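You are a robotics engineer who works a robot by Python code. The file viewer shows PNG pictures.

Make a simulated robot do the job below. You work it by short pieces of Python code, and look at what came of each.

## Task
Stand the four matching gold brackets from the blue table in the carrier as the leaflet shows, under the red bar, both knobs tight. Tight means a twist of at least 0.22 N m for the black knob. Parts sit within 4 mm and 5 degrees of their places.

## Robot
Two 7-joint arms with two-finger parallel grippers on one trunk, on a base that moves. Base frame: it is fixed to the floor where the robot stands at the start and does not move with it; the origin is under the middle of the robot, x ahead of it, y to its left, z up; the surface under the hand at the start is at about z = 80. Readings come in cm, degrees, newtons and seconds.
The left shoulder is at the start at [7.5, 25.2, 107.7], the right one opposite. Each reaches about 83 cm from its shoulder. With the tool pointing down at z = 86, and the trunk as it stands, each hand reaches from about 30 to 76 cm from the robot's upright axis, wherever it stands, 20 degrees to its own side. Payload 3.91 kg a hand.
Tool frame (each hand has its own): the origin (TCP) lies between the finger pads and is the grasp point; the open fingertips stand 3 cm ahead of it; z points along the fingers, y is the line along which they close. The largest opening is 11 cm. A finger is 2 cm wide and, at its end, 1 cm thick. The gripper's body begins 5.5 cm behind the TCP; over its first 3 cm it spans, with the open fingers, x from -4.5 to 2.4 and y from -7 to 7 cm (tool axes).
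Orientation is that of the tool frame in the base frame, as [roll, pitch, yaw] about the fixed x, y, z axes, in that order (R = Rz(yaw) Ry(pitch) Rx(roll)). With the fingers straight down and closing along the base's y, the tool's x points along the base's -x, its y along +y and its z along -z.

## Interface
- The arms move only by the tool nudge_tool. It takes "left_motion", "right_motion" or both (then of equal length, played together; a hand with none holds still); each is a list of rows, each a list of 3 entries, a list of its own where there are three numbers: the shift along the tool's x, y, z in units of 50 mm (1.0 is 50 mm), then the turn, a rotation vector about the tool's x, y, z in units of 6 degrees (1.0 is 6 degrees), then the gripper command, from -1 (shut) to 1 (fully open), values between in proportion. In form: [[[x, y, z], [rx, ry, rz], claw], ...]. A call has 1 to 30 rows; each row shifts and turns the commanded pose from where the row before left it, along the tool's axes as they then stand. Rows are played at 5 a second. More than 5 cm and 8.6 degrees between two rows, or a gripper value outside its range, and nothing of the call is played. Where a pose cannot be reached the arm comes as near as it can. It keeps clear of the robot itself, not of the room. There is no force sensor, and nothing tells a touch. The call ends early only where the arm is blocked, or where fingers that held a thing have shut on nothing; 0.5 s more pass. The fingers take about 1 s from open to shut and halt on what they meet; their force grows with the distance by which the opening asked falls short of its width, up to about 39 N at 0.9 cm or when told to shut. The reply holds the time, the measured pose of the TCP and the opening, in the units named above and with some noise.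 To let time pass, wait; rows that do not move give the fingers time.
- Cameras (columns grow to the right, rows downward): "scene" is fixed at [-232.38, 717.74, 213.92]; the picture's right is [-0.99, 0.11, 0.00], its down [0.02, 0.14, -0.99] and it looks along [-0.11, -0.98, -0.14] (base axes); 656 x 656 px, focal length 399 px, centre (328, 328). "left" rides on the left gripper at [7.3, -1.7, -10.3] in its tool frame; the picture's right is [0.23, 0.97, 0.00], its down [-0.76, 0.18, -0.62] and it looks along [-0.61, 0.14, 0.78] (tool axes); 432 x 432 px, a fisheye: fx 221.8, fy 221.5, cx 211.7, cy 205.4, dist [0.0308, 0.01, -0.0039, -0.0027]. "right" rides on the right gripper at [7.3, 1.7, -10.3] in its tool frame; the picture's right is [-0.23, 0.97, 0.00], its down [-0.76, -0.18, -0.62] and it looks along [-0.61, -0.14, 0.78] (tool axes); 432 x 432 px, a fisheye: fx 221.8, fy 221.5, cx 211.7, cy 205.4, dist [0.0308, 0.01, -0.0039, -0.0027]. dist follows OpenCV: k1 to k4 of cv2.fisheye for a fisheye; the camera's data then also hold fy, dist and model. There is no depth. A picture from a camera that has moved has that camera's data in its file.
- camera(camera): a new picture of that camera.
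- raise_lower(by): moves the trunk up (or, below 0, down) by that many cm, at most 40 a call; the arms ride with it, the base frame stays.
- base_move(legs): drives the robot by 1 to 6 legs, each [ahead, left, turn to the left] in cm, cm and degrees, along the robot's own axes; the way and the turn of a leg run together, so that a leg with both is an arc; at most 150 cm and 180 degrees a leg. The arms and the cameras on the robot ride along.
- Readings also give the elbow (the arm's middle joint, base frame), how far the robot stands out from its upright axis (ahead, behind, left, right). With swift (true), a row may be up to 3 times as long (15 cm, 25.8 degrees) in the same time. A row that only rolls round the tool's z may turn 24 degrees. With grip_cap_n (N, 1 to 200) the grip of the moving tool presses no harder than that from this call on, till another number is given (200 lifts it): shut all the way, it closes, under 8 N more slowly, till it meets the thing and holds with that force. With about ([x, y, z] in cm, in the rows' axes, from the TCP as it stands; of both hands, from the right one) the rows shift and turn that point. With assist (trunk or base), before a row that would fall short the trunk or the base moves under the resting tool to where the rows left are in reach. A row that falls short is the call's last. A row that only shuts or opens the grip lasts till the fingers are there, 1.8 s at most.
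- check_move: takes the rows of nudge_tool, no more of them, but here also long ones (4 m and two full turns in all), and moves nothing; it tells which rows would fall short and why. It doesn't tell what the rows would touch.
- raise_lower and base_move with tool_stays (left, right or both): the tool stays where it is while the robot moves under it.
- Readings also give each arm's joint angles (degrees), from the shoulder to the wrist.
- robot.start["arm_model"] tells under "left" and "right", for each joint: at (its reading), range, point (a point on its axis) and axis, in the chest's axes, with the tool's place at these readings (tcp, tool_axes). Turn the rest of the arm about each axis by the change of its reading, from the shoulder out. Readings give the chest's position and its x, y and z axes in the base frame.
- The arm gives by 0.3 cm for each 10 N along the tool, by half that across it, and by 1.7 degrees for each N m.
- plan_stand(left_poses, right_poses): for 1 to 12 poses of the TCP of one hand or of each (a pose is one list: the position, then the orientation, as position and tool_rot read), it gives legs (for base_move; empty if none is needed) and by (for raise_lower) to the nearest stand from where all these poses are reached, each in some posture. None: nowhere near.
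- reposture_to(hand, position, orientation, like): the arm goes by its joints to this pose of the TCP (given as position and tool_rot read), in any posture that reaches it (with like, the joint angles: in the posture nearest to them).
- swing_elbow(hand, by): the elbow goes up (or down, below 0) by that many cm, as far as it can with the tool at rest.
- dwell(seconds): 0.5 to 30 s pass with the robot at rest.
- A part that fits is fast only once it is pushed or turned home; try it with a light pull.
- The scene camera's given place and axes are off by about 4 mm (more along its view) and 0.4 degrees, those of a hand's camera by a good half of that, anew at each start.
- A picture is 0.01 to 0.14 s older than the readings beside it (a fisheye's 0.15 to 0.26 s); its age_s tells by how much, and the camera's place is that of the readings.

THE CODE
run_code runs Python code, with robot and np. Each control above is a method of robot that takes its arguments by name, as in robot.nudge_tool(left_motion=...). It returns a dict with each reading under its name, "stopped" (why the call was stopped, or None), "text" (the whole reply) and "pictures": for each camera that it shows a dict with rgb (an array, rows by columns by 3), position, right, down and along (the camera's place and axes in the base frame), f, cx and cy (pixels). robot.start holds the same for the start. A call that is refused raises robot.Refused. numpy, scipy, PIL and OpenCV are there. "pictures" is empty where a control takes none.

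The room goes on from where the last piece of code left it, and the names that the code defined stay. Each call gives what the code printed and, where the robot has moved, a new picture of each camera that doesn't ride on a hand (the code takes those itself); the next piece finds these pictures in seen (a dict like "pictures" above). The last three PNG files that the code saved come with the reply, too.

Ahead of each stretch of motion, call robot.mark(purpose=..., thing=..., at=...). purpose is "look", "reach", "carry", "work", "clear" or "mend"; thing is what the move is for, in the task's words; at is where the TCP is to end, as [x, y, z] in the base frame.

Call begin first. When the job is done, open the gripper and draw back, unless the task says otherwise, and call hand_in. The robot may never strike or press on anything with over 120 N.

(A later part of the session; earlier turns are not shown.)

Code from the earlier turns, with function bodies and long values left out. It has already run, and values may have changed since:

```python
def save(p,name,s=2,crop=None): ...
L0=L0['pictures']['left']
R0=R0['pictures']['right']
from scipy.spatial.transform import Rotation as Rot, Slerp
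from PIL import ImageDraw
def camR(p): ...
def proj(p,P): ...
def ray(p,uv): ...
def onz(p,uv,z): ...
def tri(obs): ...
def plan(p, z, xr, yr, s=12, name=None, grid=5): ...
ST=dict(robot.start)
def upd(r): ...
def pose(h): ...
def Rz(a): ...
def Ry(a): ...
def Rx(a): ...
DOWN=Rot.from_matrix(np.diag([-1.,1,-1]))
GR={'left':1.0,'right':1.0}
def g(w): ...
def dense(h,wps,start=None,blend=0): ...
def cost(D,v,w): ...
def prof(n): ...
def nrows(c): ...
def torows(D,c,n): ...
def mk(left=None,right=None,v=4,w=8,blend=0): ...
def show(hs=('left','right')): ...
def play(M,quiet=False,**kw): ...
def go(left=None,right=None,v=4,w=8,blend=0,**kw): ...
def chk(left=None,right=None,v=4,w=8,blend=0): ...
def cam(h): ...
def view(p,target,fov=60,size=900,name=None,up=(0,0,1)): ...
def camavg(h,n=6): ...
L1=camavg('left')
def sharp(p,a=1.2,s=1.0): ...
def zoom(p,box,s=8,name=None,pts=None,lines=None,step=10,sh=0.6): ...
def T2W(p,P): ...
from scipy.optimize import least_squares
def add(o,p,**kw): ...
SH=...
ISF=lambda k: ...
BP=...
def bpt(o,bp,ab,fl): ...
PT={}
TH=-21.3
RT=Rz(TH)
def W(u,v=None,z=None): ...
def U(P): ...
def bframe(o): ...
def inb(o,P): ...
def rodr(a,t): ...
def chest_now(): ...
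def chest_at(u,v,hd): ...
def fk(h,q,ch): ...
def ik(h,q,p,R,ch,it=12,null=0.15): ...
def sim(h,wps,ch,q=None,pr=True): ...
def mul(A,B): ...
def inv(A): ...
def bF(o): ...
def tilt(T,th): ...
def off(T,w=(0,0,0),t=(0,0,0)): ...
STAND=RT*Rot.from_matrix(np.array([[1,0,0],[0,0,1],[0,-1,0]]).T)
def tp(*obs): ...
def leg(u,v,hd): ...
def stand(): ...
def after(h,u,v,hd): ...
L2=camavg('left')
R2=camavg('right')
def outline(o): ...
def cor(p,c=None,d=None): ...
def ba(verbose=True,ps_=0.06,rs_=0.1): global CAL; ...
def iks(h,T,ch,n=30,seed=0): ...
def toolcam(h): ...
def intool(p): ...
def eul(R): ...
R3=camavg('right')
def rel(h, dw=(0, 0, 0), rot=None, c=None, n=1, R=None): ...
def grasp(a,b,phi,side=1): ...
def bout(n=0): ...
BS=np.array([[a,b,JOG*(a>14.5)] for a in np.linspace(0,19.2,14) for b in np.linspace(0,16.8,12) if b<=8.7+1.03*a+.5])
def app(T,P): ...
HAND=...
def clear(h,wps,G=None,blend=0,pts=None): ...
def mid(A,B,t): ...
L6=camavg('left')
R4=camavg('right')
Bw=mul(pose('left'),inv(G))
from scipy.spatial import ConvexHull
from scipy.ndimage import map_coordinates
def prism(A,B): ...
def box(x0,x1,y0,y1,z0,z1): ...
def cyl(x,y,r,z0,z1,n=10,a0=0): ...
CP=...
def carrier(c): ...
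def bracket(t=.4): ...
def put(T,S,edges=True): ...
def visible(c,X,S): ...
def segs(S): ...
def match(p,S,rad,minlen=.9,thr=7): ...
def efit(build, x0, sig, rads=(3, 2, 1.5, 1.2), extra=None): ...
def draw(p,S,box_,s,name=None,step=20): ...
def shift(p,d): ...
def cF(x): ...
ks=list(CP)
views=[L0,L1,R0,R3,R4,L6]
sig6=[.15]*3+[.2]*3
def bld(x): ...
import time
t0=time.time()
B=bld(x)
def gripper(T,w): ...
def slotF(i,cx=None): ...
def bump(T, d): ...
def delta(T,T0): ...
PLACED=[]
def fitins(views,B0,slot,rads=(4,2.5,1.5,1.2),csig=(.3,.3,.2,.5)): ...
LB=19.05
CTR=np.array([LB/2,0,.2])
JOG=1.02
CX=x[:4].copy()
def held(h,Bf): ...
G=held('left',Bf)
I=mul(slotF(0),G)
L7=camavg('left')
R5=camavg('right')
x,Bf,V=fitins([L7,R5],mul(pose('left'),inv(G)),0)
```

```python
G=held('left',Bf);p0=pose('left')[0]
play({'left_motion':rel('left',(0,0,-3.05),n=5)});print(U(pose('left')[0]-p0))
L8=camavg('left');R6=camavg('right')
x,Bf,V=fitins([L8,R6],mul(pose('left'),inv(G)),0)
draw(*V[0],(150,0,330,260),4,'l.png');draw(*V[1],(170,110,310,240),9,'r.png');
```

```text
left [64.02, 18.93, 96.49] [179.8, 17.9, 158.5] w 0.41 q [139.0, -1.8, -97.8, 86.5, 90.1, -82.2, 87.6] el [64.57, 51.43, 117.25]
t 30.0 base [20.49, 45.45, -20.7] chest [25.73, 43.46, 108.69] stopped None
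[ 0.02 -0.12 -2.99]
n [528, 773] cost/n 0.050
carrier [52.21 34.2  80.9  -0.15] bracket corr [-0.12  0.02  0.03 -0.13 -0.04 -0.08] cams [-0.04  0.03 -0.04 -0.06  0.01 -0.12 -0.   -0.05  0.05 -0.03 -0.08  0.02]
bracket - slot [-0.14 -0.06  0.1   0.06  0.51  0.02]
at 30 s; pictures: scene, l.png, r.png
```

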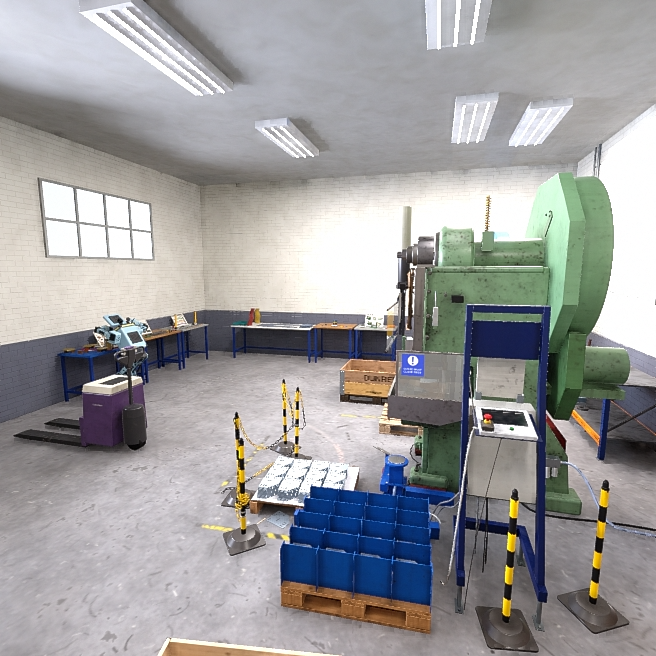

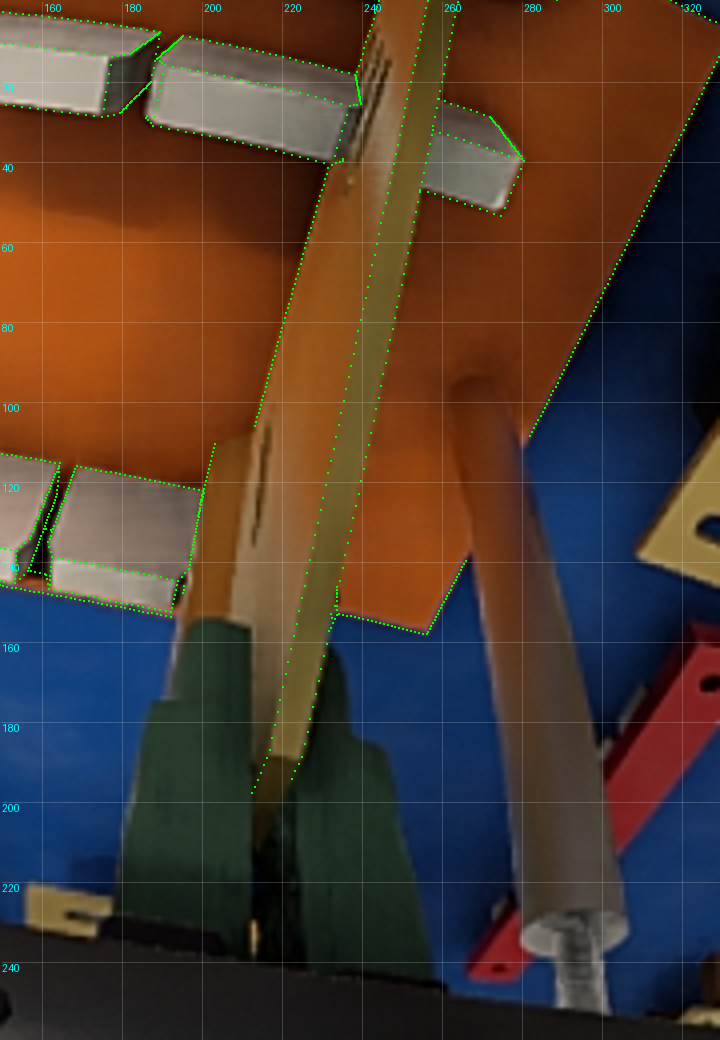

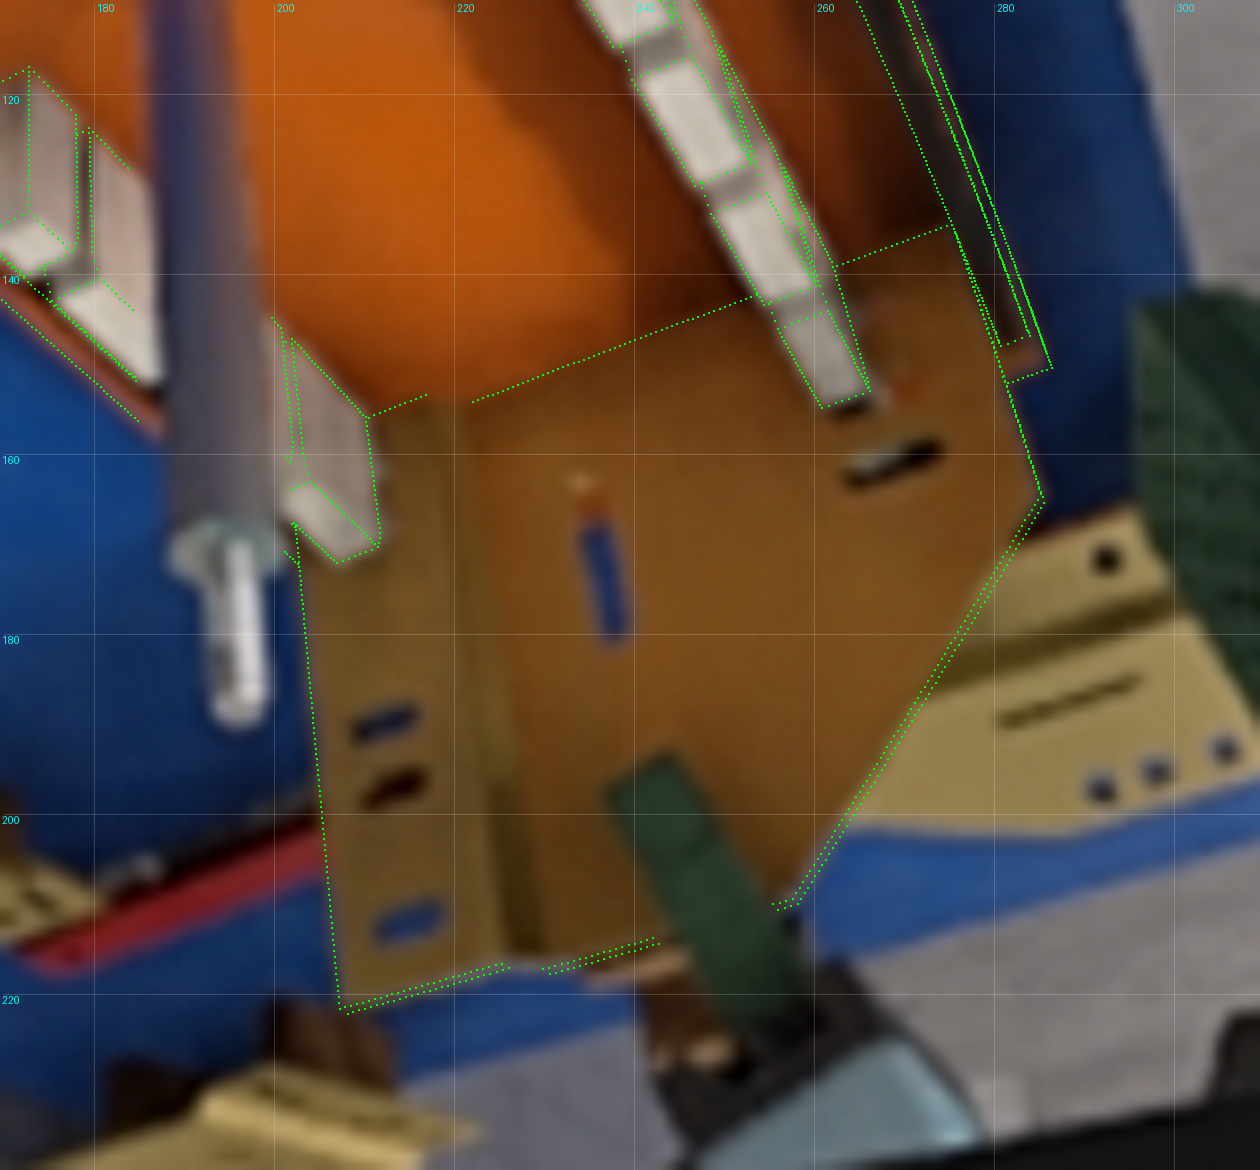

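```python
T0=pose('left');tg=(W(53,58,113),T0[1])
robot.mark(purpose='clear',thing='first gold bracket',at=tg[0].tolist())
r1=rel('left',c=g(2.4));GR['left']=g(2.4)
M=mk([off(T0,(-.5,0,10)),(tg[0],tg[1],g(5))],blend=3);M['left_motion']=r1+M['left_motion'];play(M)
PLACED=[]
R7=camavg('right');x,Bf,V=fitins([R7],slotF(0),0);PLACED=[0];draw(*V[0],(170,110,310,240),7,'r.png')
for o in BP: BP[o][2]=86.05
for stn,phi,side in [((21,61,-18),100,-1),((21,61,-18),100,1),((21,61,-18),90,-1)]:
    print(stn,phi,side);ch=chest_at(*stn)
    G=grasp(11,15.3,phi,side);T=tilt(mul(bF('D'),G),6);I=mul(slotF(1),G)
    q2=sim('left',[off(T,(-3,0,10),(0,0,-7)),off(T,(0,0,0),(0,0,-7)),T,off(T,(-2,0,10)),(W(70,72,110),mid(T[1],I[1],.5)),off(I,(0,15,23)),off(I,(0,0,23)),off(I,(0,0,7)),I],ch)
```

```text
left [70.46, 35.35, 112.69] [-179.8, 17.9, 158.7] w 5.1 q [150.7, 25.3, -86.5, 97.3, 101.5, -96.6, 72.4] el [65.64, 67.5, 123.1]
t 33.4 base [20.49, 45.44, -20.7] chest [25.69, 43.46, 108.65] stopped None
n [771] cost/n 0.054
carrier [52.12 34.23 80.89  0.05] bracket corr [-0.14 -0.11  0.15 -0.    0.21  0.29] cams [ 0.01  0.    0.04 -0.1  -0.02 -0.01]
bracket - slot [-0.09 -0.17  0.11 -0.    0.21  0.14]
(21, 61, -18) 100 -1
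l q [ 170.  102. -141.   84.  164.  -63.   -1.] err 1.8/1.8 elbow [ 44. 115. 102.] wrist [ 75. 115. 100.] minz 102
l q [ 170.  107. -147.   86.  164.  -55.   -7.] err 9.1/9.1 elbow [ 42. 115. 100.] wrist [ 73. 115.  94.] minz 100
l q [ 170.  104. -147.   94.  164.  -46.   -4.] err 12.7/12.7 elbow [ 43. 115. 101.] wrist [ 73. 110.  96.] minz 100
l q [ 170.   95. -147.   92.  164.  -47.    1.] err 4.8/12.7 elbow [ 47. 114. 105.] wrist [ 77. 108. 100.] minz 101
l q [  82.   42.   -6.  142.   58. -115.  172.] err 6.7/6.7 elbow [63. 97. 94.] wrist [ 59.  81. 120.] minz 94
l q [  56.  -23.  -49.  137.  -58. -115.  172.] err 44.4/44.4 elbow [44. 64. 82.] wrist [ 45.  56. 111.] minz 82
l q [  76.  -23.  -36.  120.  -24. -115.  172.] err 47.8/47.8 elbow [53. 62. 88.] wrist [ 53.  51. 117.] minz 82
l q [  43.  -23.  -46.  132.  -35. -115.  172.] err 39.8/47.8 elbow [38. 66. 79.] wrist [ 47.  53. 106.] minz 79
l q [  37.  -23.  -43.  130.  -31. -115.  172.] err 36.1/39.8 elbow [36. 67. 78.] wrist [ 48.  53. 103.] minz 78
(21, 61, -18) 100 1
l q [ 170.  101. -140.   84.  164.  -63. -172.] err 4.0/4.0 elbow [ 44. 115. 103.] wrist [ 75. 115. 101.] minz 102
l q [ 170.  104. -147.   85.  164.  -55. -172.] err 11.8/11.8 elbow [ 43. 115. 101.] wrist [ 74. 114.  96.] minz 101
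l q [ 170.  101. -147.   93.  164.  -46. -172.] err 14.3/14.3 elbow [ 44. 115. 102.] wrist [ 74. 109.  97.] minz 101
l q [ 170.   94. -147.   92.  164.  -47. -172.] err 5.3/14.3 elbow [ 47. 114. 106.] wrist [ 77. 107. 101.] minz 102
l q [141.  67. -73. 141.  77. -90.  25.] err 0.0/5.3 elbow [ 58. 107. 114.] wrist [ 57.  77. 123.] minz 104
l q [ 156.   15.  -77.   93.  136. -104.  109.] err 0.0/0.0 elbow [ 63.  80. 127.] wrist [ 57.  51. 138.] minz 114
l q [ 156.  -13.  -78.   56.  128. -109.   99.] err 0.0/0.0 elbow [ 57.  65. 126.] wrist [ 57.  36. 138.] minz 126
l q [141.  -7. -87.  80. 118. -91. 106.] err 0.0/0.0 elbow [ 63.  67. 119.] wrist [ 57.  36. 122.] minz 119
l q [134.  -6. -91.  84. 113. -85. 108.] err 0.0/0.0 elbow [ 64.  67. 115.] wrist [ 57.  36. 115.] minz 115
(21, 61, -18) 90 -1
l q [ 43.  74.  -4.  66. 156. -84.   1.] err 0.0/0.1 elbow [ 50. 112.  99.] wrist [ 81. 117.  99.] minz 99
l q [ 60.  58.  -9.  43. 138. -96.  -6.] err 0.0/0.0 elbow [ 55. 106.  93.] wrist [ 84. 117.  89.] minz 93
l q [ 56.  53.  -5.  55. 133. -86.  -1.] err 0.0/0.0 elbow [ 54. 104.  90.] wrist [ 85. 110.  88.] minz 90
l q [ 51.  59.   5.  72. 135. -82.  14.] err 0.0/0.0 elbow [ 52. 107.  93.] wrist [ 83. 110.  98.] minz 90
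l q [  80.   37.   -1.  144.   57. -115.  172.] err 3.6/3.6 elbow [63. 95. 92.] wrist [ 58.  81. 120.] minz 92
l q [  59.  -23.  -50.  137.  -60. -115.  172.] err 40.6/40.6 elbow [46. 64. 82.] wrist [ 44.  55. 112.] minz 82
l q [  76.  -23.  -40.  123.  -31. -115.  172.] err 44.6/44.6 elbow [52. 62. 88.] wrist [ 50.  51. 117.] minz 82
l q [  44.  -23.  -48.  132.  -39. -115.  172.] err 36.9/44.6 elbow [39. 66. 79.] wrist [ 46.  53. 106.] minz 79
l q [  38.  -23.  -46.  130.  -36. -115.  172.] err 33.6/36.9 elbow [36. 67. 78.] wrist [ 47.  53. 104.] minz 78
at 33 s; pictures: scene, r.png
```

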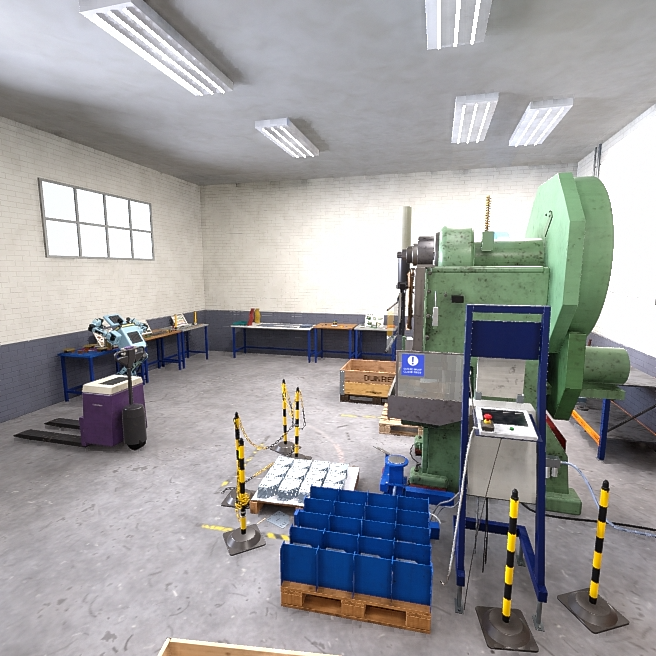

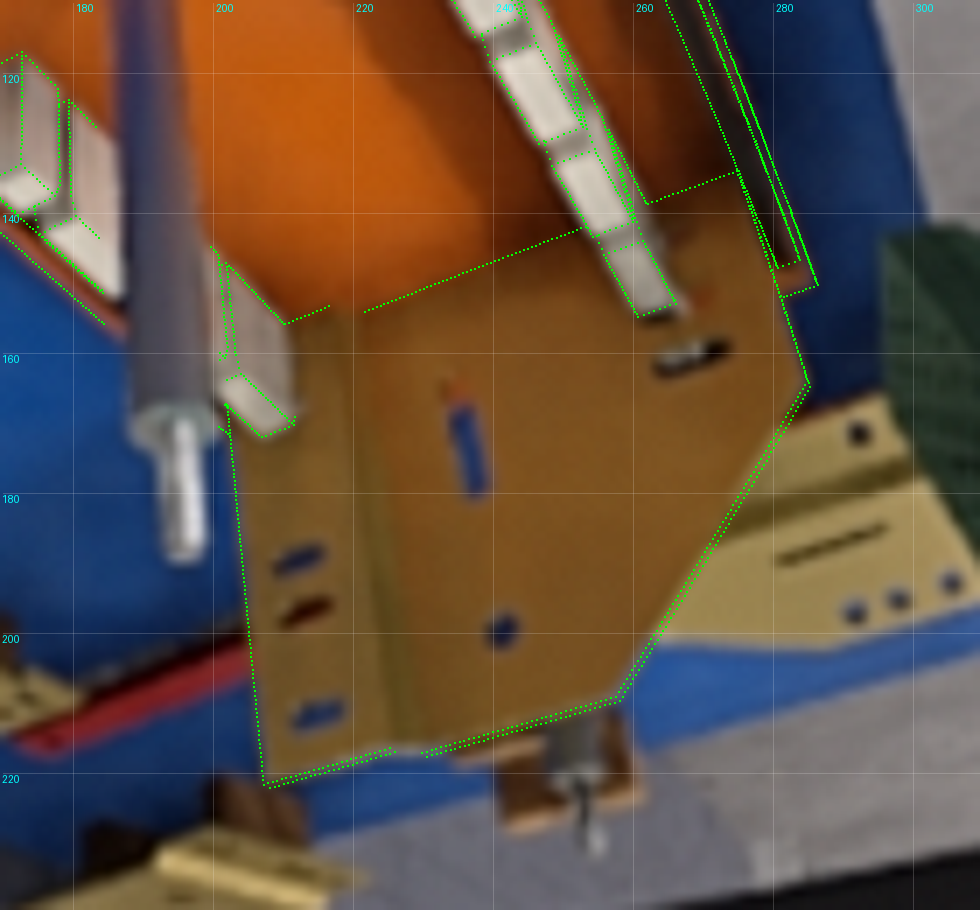

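```python
robot.mark(purpose='reach',thing='second gold bracket',at=mul(bF('D'),grasp(11,15.3,100,-1))[0].tolist())
r=upd(robot.base_move(legs=[leg(21,61,-18)]));show();print(stand())
L9=camavg('left');R8=camavg('right')
zoom(L9,(0,0,432,280),3,'l.png',lines=[outline(o) for o in 'BDE'],pts=list(PT.values()),step=20)
x,Bf,V=fitins([R8],slotF(0),0,rads=(6,4,2.5,1.5,1.2),csig=(1,1,.2,1));draw(*V[0],(100,0,400,260),4,'r.png')
ch=chest_now()
for phi,tl in[(100,15),(100,8)]:
    G=grasp(11,15.3,phi,-1);T=tilt(mul(bF('D'),G),tl);I=mul(slotF(1),G);Rn=pose('left')[1]
    wl=[(W(82,92,102),mid(Rn,T[1],.65)),off(T,(-2.3,6.5,3)),off(T,(-2.3,6.5,0)),T,off(T,(-2,0,8)),(W(76,76,110),Rz(150)*I[1]),(W(62,55,119),Rz(70)*I[1]),off(I,(0,0,23)),off(I,(0,0,7)),I]
    sim('left',wl,ch);chk(wl[:5]);chk(wl)
```

```text
left [85.68, 23.86, 112.63] [-179.9, 17.9, 140.2] w 5.1 q [150.6, 25.2, -86.5, 97.2, 101.4, -96.5, 72.4] el [91.67, 55.39, 123.24]
right [49.36, -9.35, 109.1] [179.9, 26.8, -145.9] w 10.99 q [144.3, 80.6, -83.1, 103.5, 121.0, -98.2, -41.1] el [16.73, -5.05, 111.28]
t 35.8 base [41.58, 48.7, -39.4] chest [45.76, 45.46, 108.78] stopped None
[ 21.05  60.48 -18.1 ]
n [767] cost/n 0.062
carrier [52.01 34.26 80.89  0.06] bracket corr [-0.23 -0.12  0.2  -0.03 -0.19  0.03] cams [ 0.03  0.    0.05 -0.1   0.03  0.03]
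bracket - slot [-0.08 -0.21  0.17 -0.03 -0.19 -0.12]
l q [121.  92. -80.  94. 132. -68.  19.] err 0.0/0.0 elbow [ 48. 114. 108.] wrist [ 77. 106. 114.] minz 108
l q [ 44.  79. -22.  68. 162. -68.  -8.] err 0.0/0.0 elbow [ 50. 112. 101.] wrist [ 79. 115.  94.] minz 101
l q [ 42.  73. -17.  65. 156. -69.  -8.] err 0.0/0.0 elbow [ 50. 111.  98.] wrist [ 79. 115.  91.] minz 98
l q [ 48.  66. -15.  71. 143. -63.   2.] err 0.0/0.0 elbow [ 51. 109.  95.] wrist [ 82. 108.  91.] minz 95
l q [ 37.  73.  -1.  83. 143. -61.  12.] err 0.0/0.0 elbow [ 49. 111.  98.] wrist [ 80. 108.  99.] minz 94
l q [ 129.   56.  -61.  106.   98. -114.   39.] err 0.0/0.0 elbow [ 63. 101. 112.] wrist [ 73.  78. 129.] minz 98
l q [ 148.   25.  -70.   96.  122. -106.  -10.] err 0.0/0.0 elbow [ 65.  85. 123.] wrist [ 63.  58. 138.] minz 112
l q [ 152.  -13.  -73.   58.  123. -111.  -79.] err 0.0/0.0 elbow [ 58.  64. 125.] wrist [ 57.  36. 138.] minz 123
l q [139.  -7. -84.  81. 116. -93. -72.] err 0.0/0.0 elbow [ 63.  66. 118.] wrist [ 57.  36. 122.] minz 118
l q [133.  -6. -89.  85. 111. -87. -71.] err 0.0/0.0 elbow [ 64.  67. 114.] wrist [ 57.  36. 115.] minz 114
left hand would fall short: row 14 (row 14: joint 5 at its end (1 is at the shoulder); short by 2.0 cm and 4.0 degrees; another posture of the arm reaches the last pose; with assist the robot looks for a place from which the rows are in reach)
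left hand would fall short: row 7 (row 7: joint 5 at its end (1 is at the shoulder); short by 0.8 cm and 2.0 degrees; another posture of the arm reaches the last pose; with assist the robot looks for a place from which the rows are in reach)
l q [120.  92. -80.  93. 138. -65.  15.] err 0.0/0.0 elbow [ 47. 114. 108.] wrist [ 77. 107. 112.] minz 108
l q [ 166.  100. -147.   84.  164.  -55.   -6.] err 6.9/6.9 elbow [ 45. 114. 103.] wrist [ 75. 114.  96.] minz 103
l q [ 163.  100. -147.   85.  164.  -52.   -9.] err 8.5/8.5 elbow [ 44. 114. 103.] wrist [ 74. 114.  94.] minz 103
l q [ 160.   93. -147.   93.  164.  -40.   -4.] err 10.4/10.4 elbow [ 47. 114. 106.] wrist [ 76. 107.  96.] minz 103
l q [ 169.   96. -147.   92.  164.  -48.   -0.] err 5.0/10.4 elbow [ 46. 114. 105.] wrist [ 76. 108. 100.] minz 105
l q [ 141.   59.  -78.  106.  103. -107.   38.] err 0.0/5.0 elbow [ 61. 103. 115.] wrist [ 73.  78. 129.] minz 105
l q [ 149.   25.  -72.   96.  123. -105.  -10.] err 0.0/0.0 elbow [ 65.  85. 123.] wrist [ 63.  58. 138.] minz 115
l q [ 153.  -13.  -73.   58.  123. -111.  -79.] err 0.0/0.0 elbow [ 58.  65. 125.] wrist [ 57.  36. 138.] minz 123
l q [139.  -7. -84.  81. 116. -93. -72.] err 0.0/0.0 elbow [ 63.  66. 118.] wrist [ 57.  36. 122.] minz 118
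l q [133.  -6. -90.  85. 111. -87. -71.] err 0.0/0.0 elbow [ 64.  67. 114.] wrist [ 57.  36. 115.] minz 114
left hand would fall short: row 13, 14, 15, 16, 17 (row 13: joint 5 at its end (1 is at the shoulder); short by 0.4 cm and 1.0 degrees; another posture of the arm reaches the last pose; with assist the robot looks for a place from which the rows are in reach)
left hand would fall short: row 7, 8, 9, 10 (row 7: joint 5 at its end (1 is at the shoulder); short by 3.9 cm and 8.0 degrees; another posture of the arm reaches the last pose; with assist the robot looks for a place from which the rows are in reach)
at 36 s; pictures: scene, l.png, r.png
```

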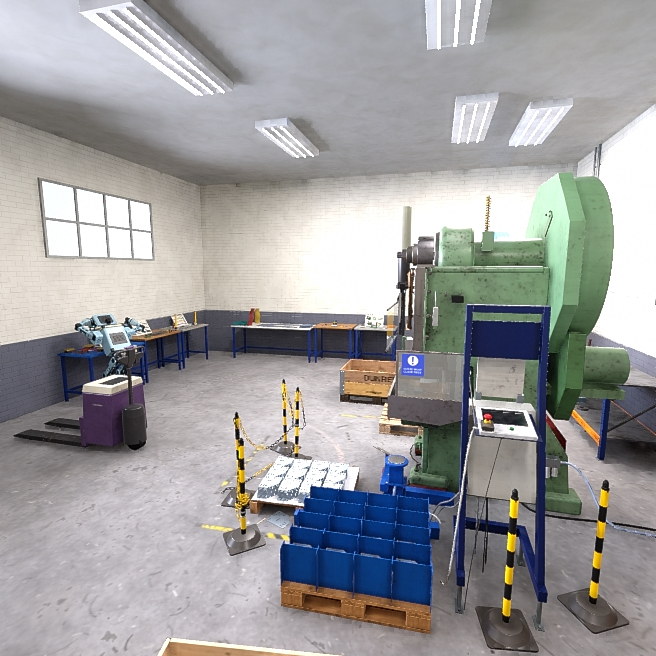

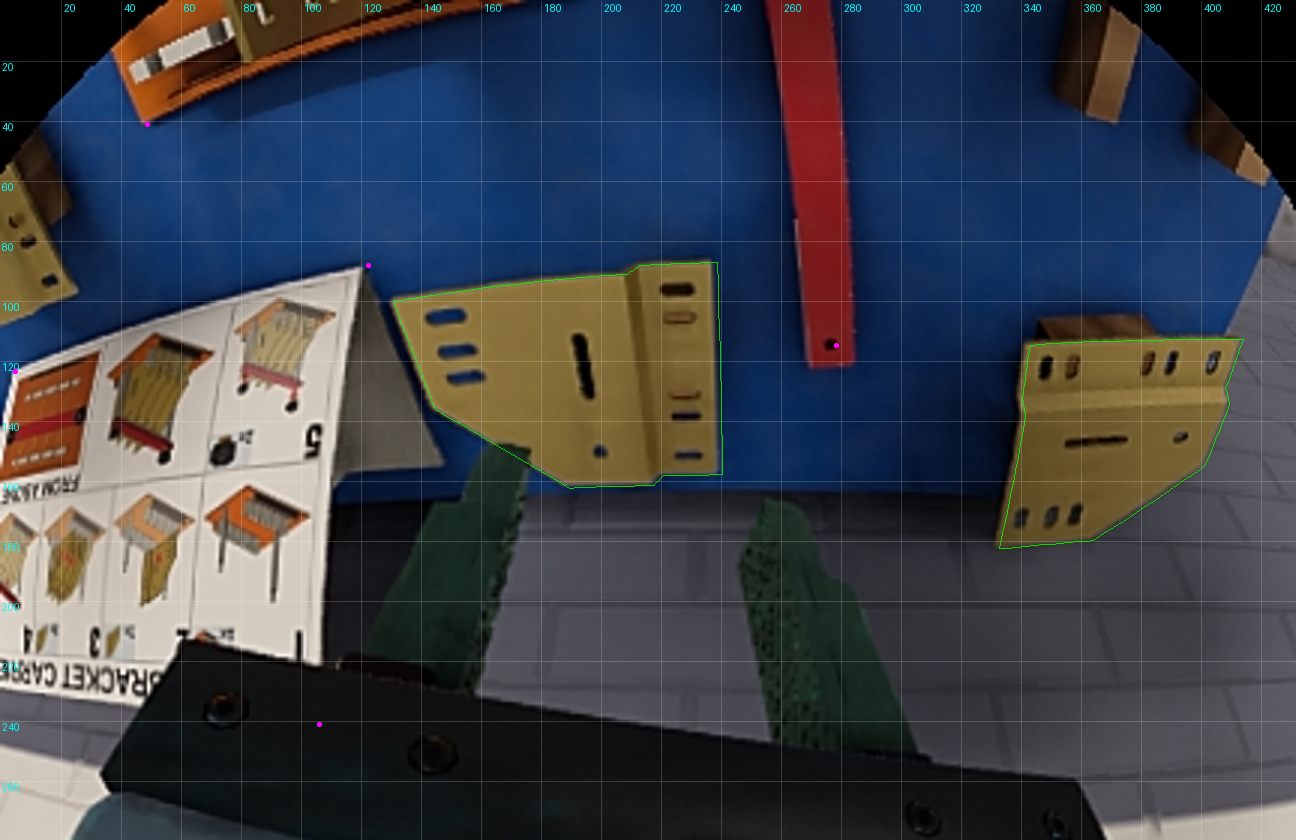

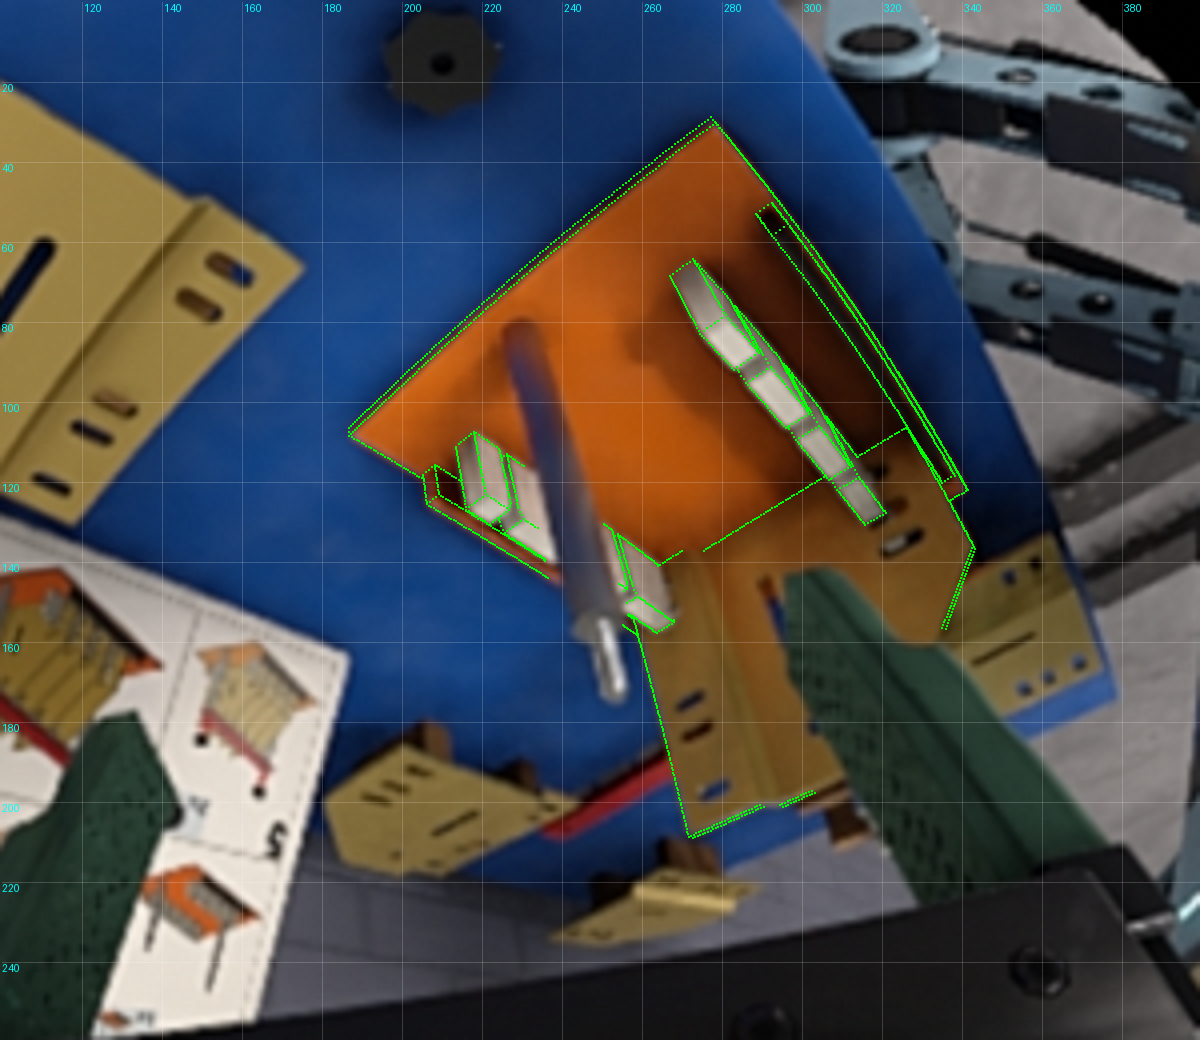

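```python
def fitflat(o,views,rads=(4,2.5,1.5,1.2)):
    B0=bF(o)
    def bld(x): 
        S=put(bump(B0,np.r_[x[:3],0,0,x[3]]),bracket())
        return [(shift(p,x[4+6*i:10+6*i]),S+gripper(p['pose'],p.get('w',ST[p['hand']+'_grip_width']))) for i,p in enumerate(views)]
    x,sd=efit(bld,np.zeros(4+6*len(views)),[.5,.5,.15,1]+[.1,.1,.1,.15,.15,.15]*len(views),rads)
    B=bump(B0,np.r_[x[:3],0,0,x[3]]);BP[o][:3]=B[0];BP[o][3]+=x[3];print(o,x[:4],U(B[0]),BP[o][3]-TH)
L2['w']=11;R2['w']=11;L9['w']=5.1
fitflat('D',[L2,L9]);fitflat('E',[L2,R2,L9]);fitflat('A',[R0,R2,R8])
for phi,tl in[(100,20),(93,17),(93,20)]:
    G=grasp(10.8,15.3,phi,-1);T=tilt(mul(bF('D'),G),tl);T[0][2]+=.2;I=mul(slotF(1),G);Rn=pose('left')[1]
    wl=[(W(83,92,101),mid(Rn,T[1],.65)),off(T,(-1.5,6.2,2.5)),off(T,(-1.5,6.2,.3)),T,off(T,(-2,0,8)),(W(76,76,110),Rz(150)*I[1]),(W(62,55,119),Rz(70)*I[1]),off(I,(0,0,23)),off(I,(0,0,7)),I]
    print(phi,tl,U(T[0]));chk(wl[:5],blend=3);chk(wl)
```

```text
n [180, 216] cost/n 0.070
D [ 0.   -0.29 -0.1  -0.21] [101.45  77.61  85.95] 189.70662699133098
n [220, 184, 207] cost/n 0.070
E [-0.03 -0.25 -0.09 -0.01] [77.88 35.63 85.96] 90.03014161166575
n [152, 218, 166] cost/n 0.077
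A [-0.05  0.03  0.03 -0.17] [53.7  -7.81 86.08] 86.4588187346426
100 20 [88.23 90.87 85.95]
every row is in reach
left hand would fall short: row 24 (row 24: the arm would meet the robot's body; short by 1.7 cm and 2.0 degrees; another posture of the arm reaches the last pose; with assist the robot looks for a place from which the rows are in reach)
93 17 [88.23 90.87 85.95]
every row is in reach
every row is in reach
93 20 [88.23 90.87 85.95]
every row is in reach
left hand would fall short: row 24 (row 24: the arm would meet the robot's body; short by 1.7 cm and 2.0 degrees; another posture of the arm reaches the last pose; with assist the robot looks for a place from which the rows are in reach)
at 36 s; pictures: scene
```

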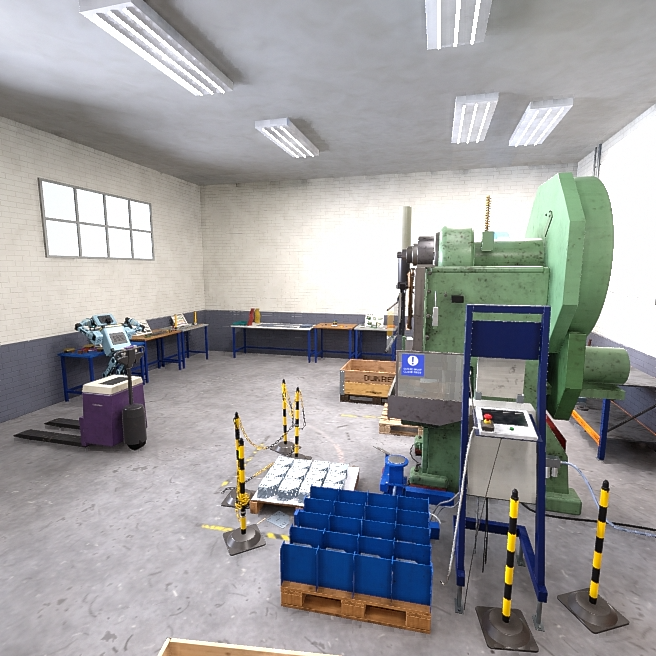

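```python
G=grasp(10.8,15.3,94,-1);T=tilt(mul(bF('D'),G),17.5);T[0][2]+=.25;I=mul(slotF(1),G);Rn=pose('left')[1]
wl=[(W(83,92,101),mid(Rn,T[1],.65)),off(T,(-1.5,6.4,2.5)),off(T,(-1.5,6.2,.3))]
clear('left',wl,None,3);chk(wl+[T],blend=3)
go(wl,blend=3)
L10=camavg('left');print(U(pose('left')[0]),U(wl[-1][0]))
draw(L10,put(bF('D'),bracket()),(20,0,400,280),3,'l.png');
```

```text
{'hand': {'postL': 19.2, 'postR': 33.1, 'leaf': 27.7, 'zmin': 81.3, 'umax': 90.4}}
every row is in reach
left [116.09, 58.84, 86.51] [-107.7, 0.2, 172.3] w 5.1 q [75.4, 75.4, -57.7, 57.0, 163.5, -75.8, -13.1] el [89.83, 82.71, 100.76]
t 40.1 base [41.6, 48.7, -39.4] chest [45.81, 45.46, 108.75] stopped None
[86.79 96.99 86.51] [86.73 97.07 86.3 ]
at 40 s; pictures: scene, l.png
```

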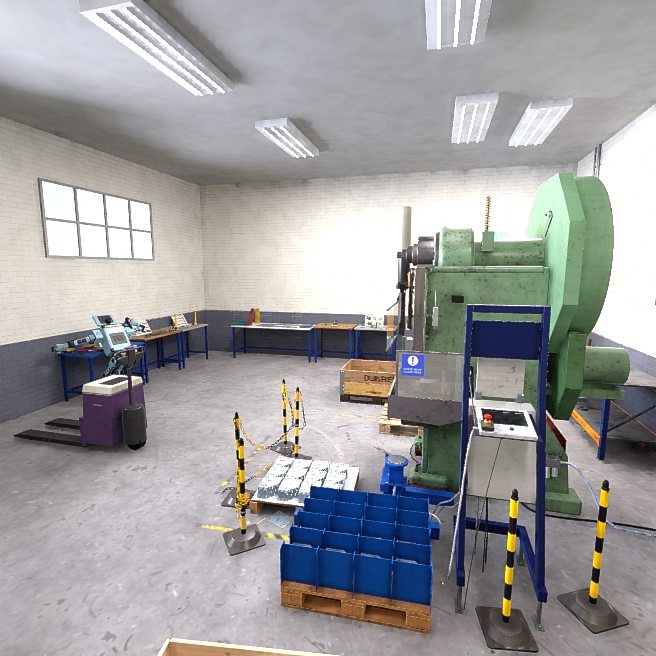

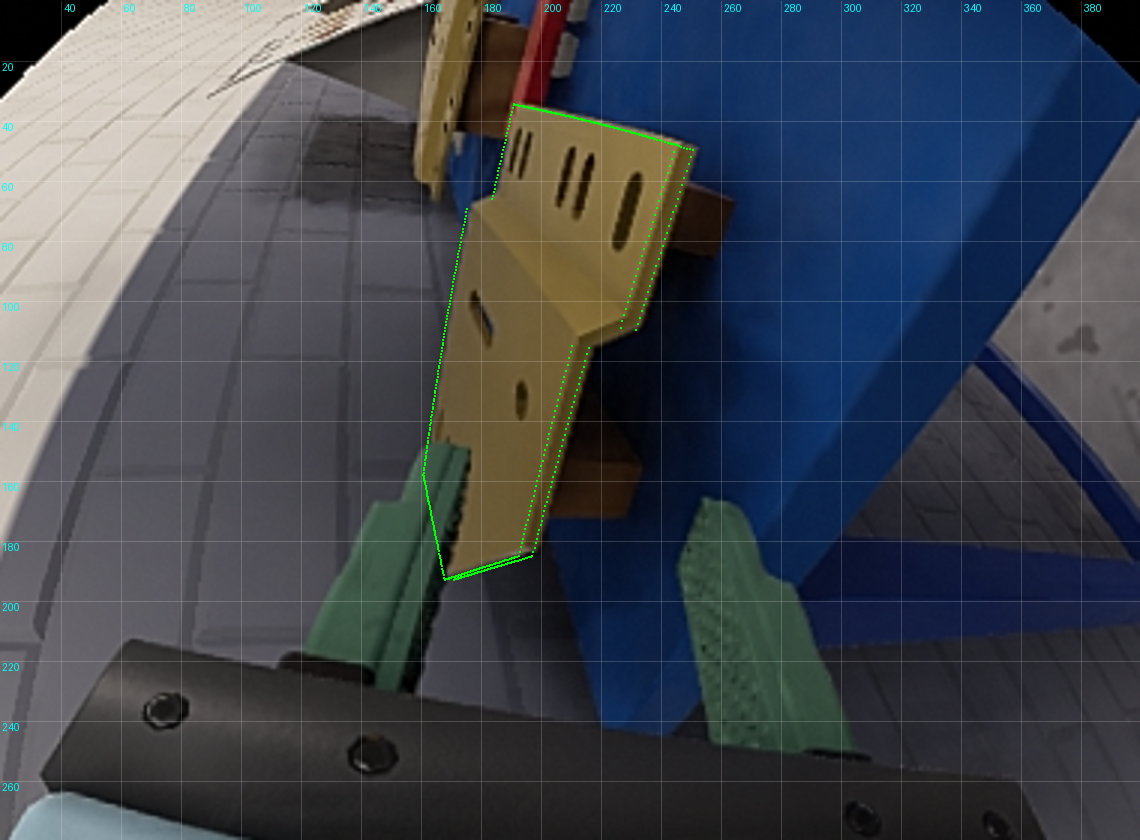

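```python
def gripup(h,fw):
    fw=np.array(fw,float)
    return rel(h,(0,0,0.1),c=-1)+rel(h,(0,0,0.6),c=-1)+rel(h,(0,0,1.2),c=-1)+rel(h,fw*.2+(0,0,1.6),c=-1)+rel(h,fw+(0,0,6),c=-1,n=3)
go([(T[0],T[1],g(3.6))],v=2);print(U(pose('left')[0]),U(T[0]))
assert np.linalg.norm(pose('left')[0]-T[0])<.5 and not ST['stopped']
robot.mark(purpose='carry',thing='second gold bracket',at=I[0].tolist())
play({'left_motion':gripup('left',(-.8,-1.5,0))})
L11=camavg('left');draw(L11,put(mul(pose('left'),inv(G)),bracket())+gripper(pose('left'),.4),(20,0,400,280),3,'l.png')
wl=[(W(78,77,108),Rz(160)*I[1]),(W(63,56,120),Rz(70)*I[1]),off(I,(0,0,23.5)),off(I,(0,0,7))]
wr=[(W(48,10,108),Rz(TH+76)*Ry(-30)*DOWN)]
clear('left',wl,G,4);clear('right',wr);sim('left',wl,chest_now());chk(wl,wr,blend=4);print(len(mk(wl,wr,blend=4)['left_motion']))
```

```text
left [115.39, 52.62, 85.91] [-107.2, -0.1, 172.4] w 3.47 q [66.5, 70.0, -41.4, 64.3, 152.9, -68.3, -5.2] el [89.73, 81.62, 97.9]
t 41.8 base [41.6, 48.7, -39.4] chest [45.85, 45.54, 108.66] stopped None
[88.39 90.94 85.91] [88.23 90.87 86.  ]
left [113.57, 51.37, 95.4] [-108.1, -0.1, 172.5] w 0.38 q [62.9, 75.2, -26.8, 78.0, 145.2, -65.9, 11.7] el [89.04, 84.07, 100.58]
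t 43.7 base [41.6, 48.7, -39.4] chest [45.92, 45.5, 108.7] stopped None
{'load': {'postL': 5.0, 'postR': 14.2, 'leaf': 18.0, 'zmin': 88.1, 'umax': 100.2}, 'hand': {'postL': 9.4, 'postR': 11.5, 'leaf': 27.1, 'zmin': 90.4, 'umax': 90.8}}
{'hand': {'postL': 36.5, 'postR': 12.8, 'leaf': 35.9, 'zmin': 105.4, 'umax': 56.1}}
l q [ 132.   56.  -69.  100.   99. -114.   45.] err 0.0/0.0 elbow [ 63. 101. 112.] wrist [ 77.  77. 127.] minz 100
l q [ 153.   24.  -76.   92.  124. -110.  -13.] err 0.0/0.0 elbow [ 64.  85. 125.] wrist [ 63.  57. 139.] minz 113
l q [ 156.  -13.  -75.   59.  121. -111.  -79.] err 0.0/0.0 elbow [ 57.  65. 126.] wrist [ 55.  36. 139.] minz 125
l q [142.  -8. -86.  83. 113. -92. -70.] err 0.0/0.0 elbow [ 62.  66. 119.] wrist [ 55.  36. 122.] minz 119
left hand would fall short: row 25 (row 25: the arm would meet the robot's body; short by 1.4 cm and 4.0 degrees; another posture of the arm reaches the last pose; with assist the robot looks for a place from which the rows are in reach)
35
at 44 s; pictures: scene, l.png
```

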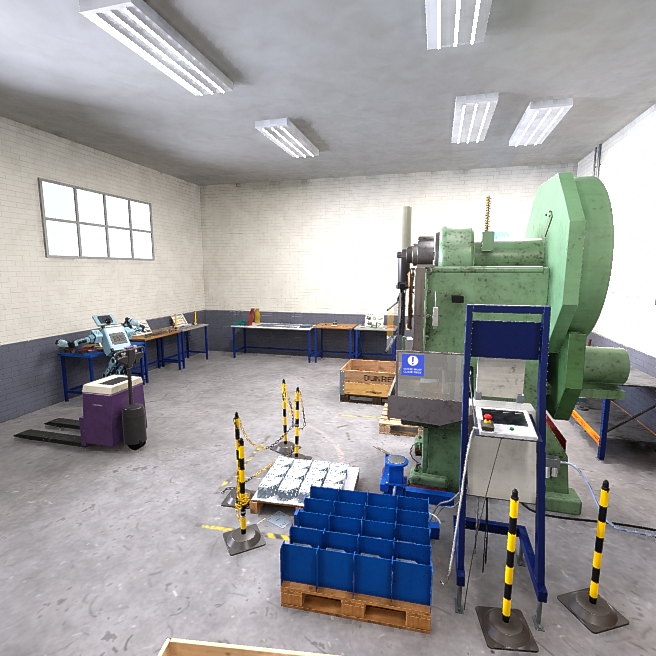

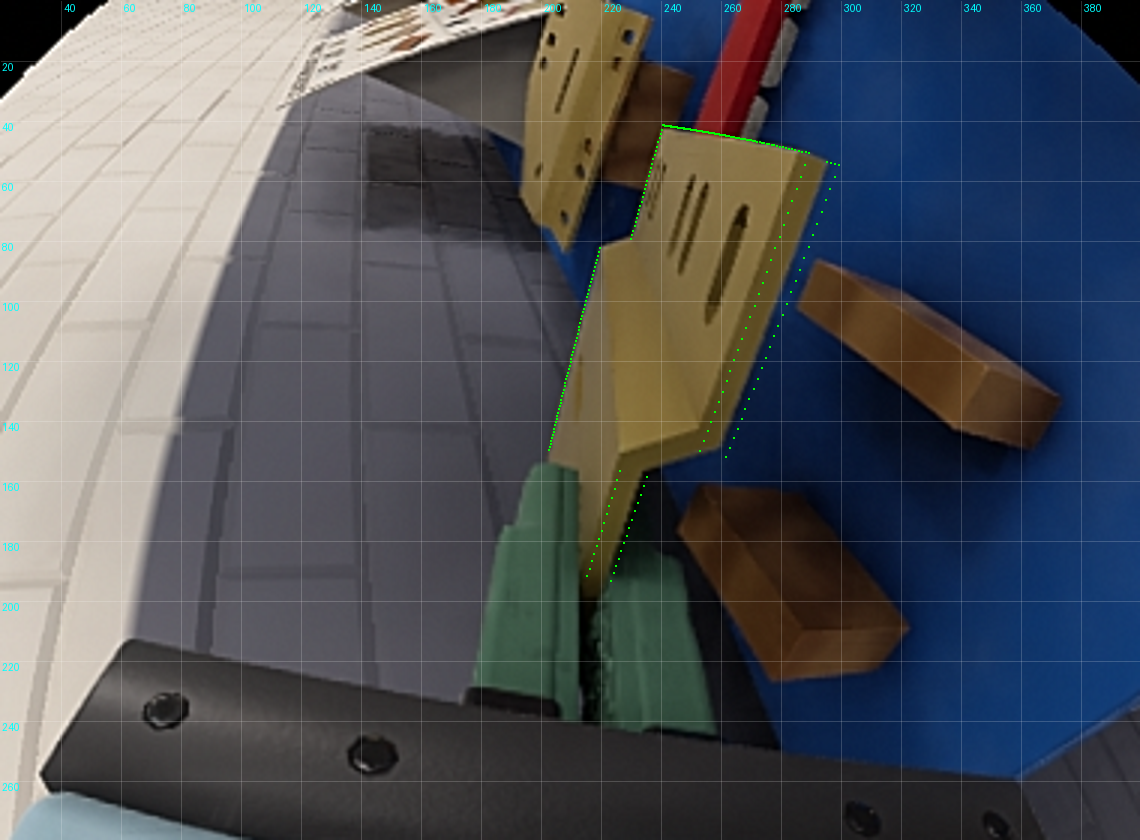

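```python
from scipy.spatial import cKDTree
BSF=np.array([[a,b,JOG*(a>14.5)+.2] for a in np.linspace(0,19.05,30) for b in np.linspace(0,16.7,26) if b<=8.6+1.03*a+.2])
def clear(h,wps,G=None,blend=0,pts=None,hand=None):
    P,Q,C=dense(h,wps,blend=blend);out={}
    for nm,S_ in(('load',None if G is None else app(inv(G),BS if pts is None else pts)),('hand',HAND if hand is None else hand)):
        if S_ is None: continue
        X=U(np.concatenate([app((P[i],Q[i]),S_) for i in range(0,len(P),4)]));d={}
        for k,v in(('postL',46.9),('postR',21.6)): d[k]=np.sqrt((X[:,0]-53.7)**2+(X[:,1]-v)**2+np.maximum(X[:,2]-100.3,0)**2).min()
        a=np.array([14.3,26.6])/30.2;s=np.clip((X[:,0]-77.6)*a[0]+(X[:,2]-80.3)*a[1],0,30.2)
        d['leaf']=np.sqrt((X[:,0]-77.6-s*a[0])**2+(X[:,2]-80.3-s*a[1])**2+(X[:,1]-np.clip(X[:,1],-10.7,32))**2).min()
        d['placed']=cKDTree(U(np.concatenate([app(slotF(i),BSF) for i in PLACED]))).query(X)[0].min()
        d['zmin']=X[:,2].min();d['umax']=X[:,0].max();out[nm]={k:round(float(v),1) for k,v in d.items()}
    print(out)
def Ru(a): return Rot.from_rotvec(W(np.radians(a),0,0))
def Rv(a): return Rot.from_rotvec(W(0,np.radians(a),0))
wl=[(W(78,78,108),Ru(-22)*Rz(150)*I[1]),(W(58,55,119),Ru(-12)*Rz(45)*I[1]),(I[0]+W(0,3.3,21),Ru(-11)*I[1]),off(I,(0,0,7))]
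clear('left',wl,G,3);sim('left',wl,chest_now());chk(wl,wr,blend=3,v=4,w=8.3);print(len(mk(wl,wr,blend=3,v=4,w=8.3)['left_motion']))
```

```text
{'load': {'postL': 3.5, 'postR': 14.5, 'leaf': 17.9, 'placed': 3.4, 'zmin': 88.0, 'umax': 100.2}, 'hand': {'postL': 9.2, 'postR': 11.7, 'leaf': 27.1, 'placed': 5.4, 'zmin': 90.4, 'umax': 90.8}}
l q [ 109.   61.  -41.  102.  102. -106.   32.] err 0.0/0.0 elbow [ 61. 104. 106.] wrist [ 77.  86. 125.] minz 100
l q [ 144.   25.  -61.  104.  120. -104.  -25.] err 0.0/0.0 elbow [ 66.  85. 121.] wrist [ 59.  60. 137.] minz 106
l q [ 147.   -1.  -68.   83.  114. -101.  -68.] err 0.0/0.0 elbow [ 63.  70. 123.] wrist [ 55.  43. 136.] minz 121
l q [139.  -8. -83.  83. 110. -95. -69.] err 0.0/0.0 elbow [ 63.  66. 118.] wrist [ 55.  36. 122.] minz 118
left hand would fall short: row 17, 18, 19, 20, 21, 22, 23 (row 17: the arm would meet the robot's body; short by 1.5 cm and 5.0 degrees; another posture of the arm reaches the last pose; with assist the robot looks for a place from which the rows are in reach)
31
at 44 s; pictures: scene
```

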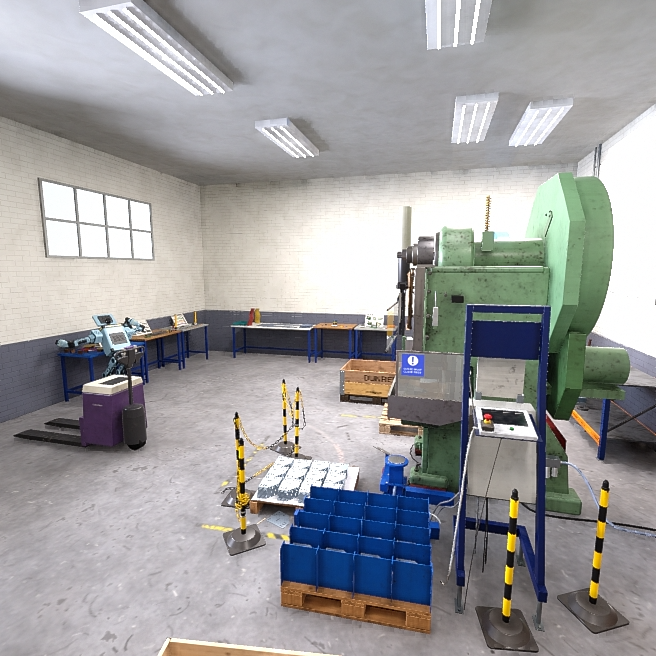

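```python
cands={
'a':[(W(78,77,108),Rz(160)*I[1]),(W(62,55,119.5),Rz(60)*I[1]),(I[0]+W(1,3.3,21.5),Ru(-10)*I[1]),off(I,(0,0,7))],
'b':[(W(78,77,108),Rz(160)*I[1]),(W(63,56,119),Rz(70)*I[1]),(I[0]+W(1,0.5,22),I[1]),off(I,(0,0,7))],
'c':[(W(78,77,106),Rz(165)*I[1]),(W(68,60,117),Rz(60)*I[1]),(W(58,49,119),Rz(10)*I[1]),(I[0]+W(0,2.5,21),Ru(-8)*I[1]),off(I,(0,0,7))]}
for k,wl in cands.items():
    print(k);clear('left',wl,G,3);chk(wl,wr,blend=3,v=4,w=8.3);print(len(mk(wl,wr,blend=3,v=4,w=8.3)['left_motion']))
```

```text
a
{'load': {'postL': 4.0, 'postR': 14.5, 'leaf': 18.0, 'placed': 3.1, 'zmin': 88.1, 'umax': 100.2}, 'hand': {'postL': 9.2, 'postR': 11.8, 'leaf': 27.1, 'placed': 5.4, 'zmin': 90.4, 'umax': 90.8}}
every row is in reach
34
b
{'load': {'postL': 4.0, 'postR': 14.5, 'leaf': 17.9, 'placed': 3.3, 'zmin': 87.9, 'umax': 100.2}, 'hand': {'postL': 9.0, 'postR': 11.5, 'leaf': 27.0, 'placed': 5.3, 'zmin': 90.4, 'umax': 90.8}}
every row is in reach
34
c
{'load': {'postL': 2.9, 'postR': 14.5, 'leaf': 17.9, 'placed': 3.5, 'zmin': 87.3, 'umax': 100.2}, 'hand': {'postL': 9.2, 'postR': 11.7, 'leaf': 27.1, 'placed': 5.4, 'zmin': 90.4, 'umax': 90.8}}
every row is in reach
35
at 44 s; pictures: scene
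```

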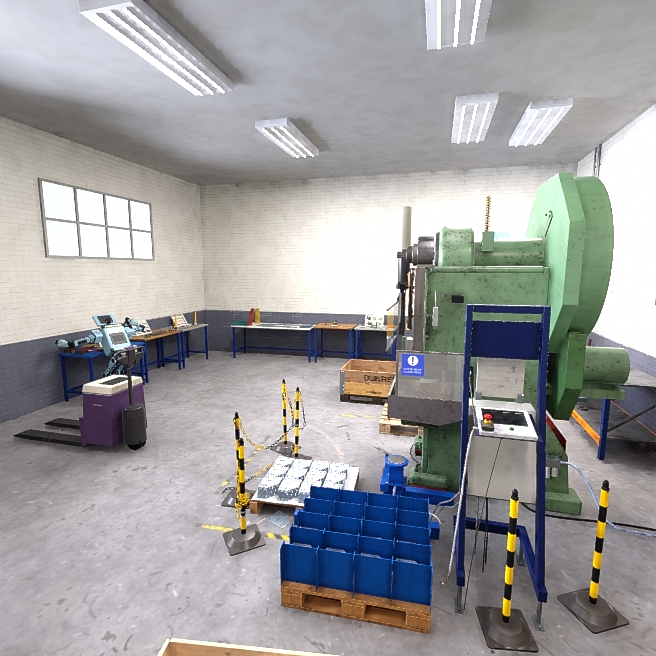

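```python
wl=cands['a'];M=mk(wl[:3],wr,blend=3,v=4,w=8.3);t=robot.check_move(**M)['text'];print(t,len(M['left_motion']))
assert t.startswith('every')
r=play(M);assert not r['stopped'] and np.linalg.norm(pose('left')[0]-wl[2][0])<1
go(wl[3:],v=3,w=4)
L12=camavg('left');R9=camavg('right')
x,Bf,V=fitins([L12,R9],mul(pose('left'),inv(G)),1)
draw(*V[0],(80,0,380,240),4,'l.png');draw(*V[1],(130,40,330,240),6,'r.png');
```

```text
every row is in reach 30
left [65.39, 17.26, 118.19] [168.8, 3.6, -22.2] w 0.38 q [147.2, -0.8, -67.1, 80.4, 113.8, -102.6, -71.1] el [83.74, 42.83, 123.14]
right [48.3, -8.19, 107.84] [-179.9, 29.9, -125.4] w 10.99 q [141.7, 80.0, -83.6, 100.6, 127.7, -102.8, -61.3] el [16.89, -5.19, 110.94]
t 50.2 base [41.6, 48.7, -39.4] chest [45.83, 45.48, 108.56] stopped None
left [62.89, 14.87, 102.96] [-179.8, 4.3, -21.3] w 0.38 q [136.2, -7.8, -80.4, 83.7, 108.0, -97.4, -67.9] el [82.64, 38.32, 116.43]
t 52.1 base [41.6, 48.7, -39.4] chest [45.8, 45.49, 108.61] stopped None
n [632, 673] cost/n 0.068
carrier [52.22 34.14 80.93 -0.2 ] bracket corr [-0.07 -0.02 -0.16  0.03  0.61 -0.02] cams [-0.03  0.05  0.05 -0.05  0.07  0.03 -0.07  0.01  0.03  0.01 -0.13  0.06]
bracket - slot [-0.46  0.28  6.58  0.23  0.91  0.17]
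at 52 s; pictures: scene, l.png, r.png
```

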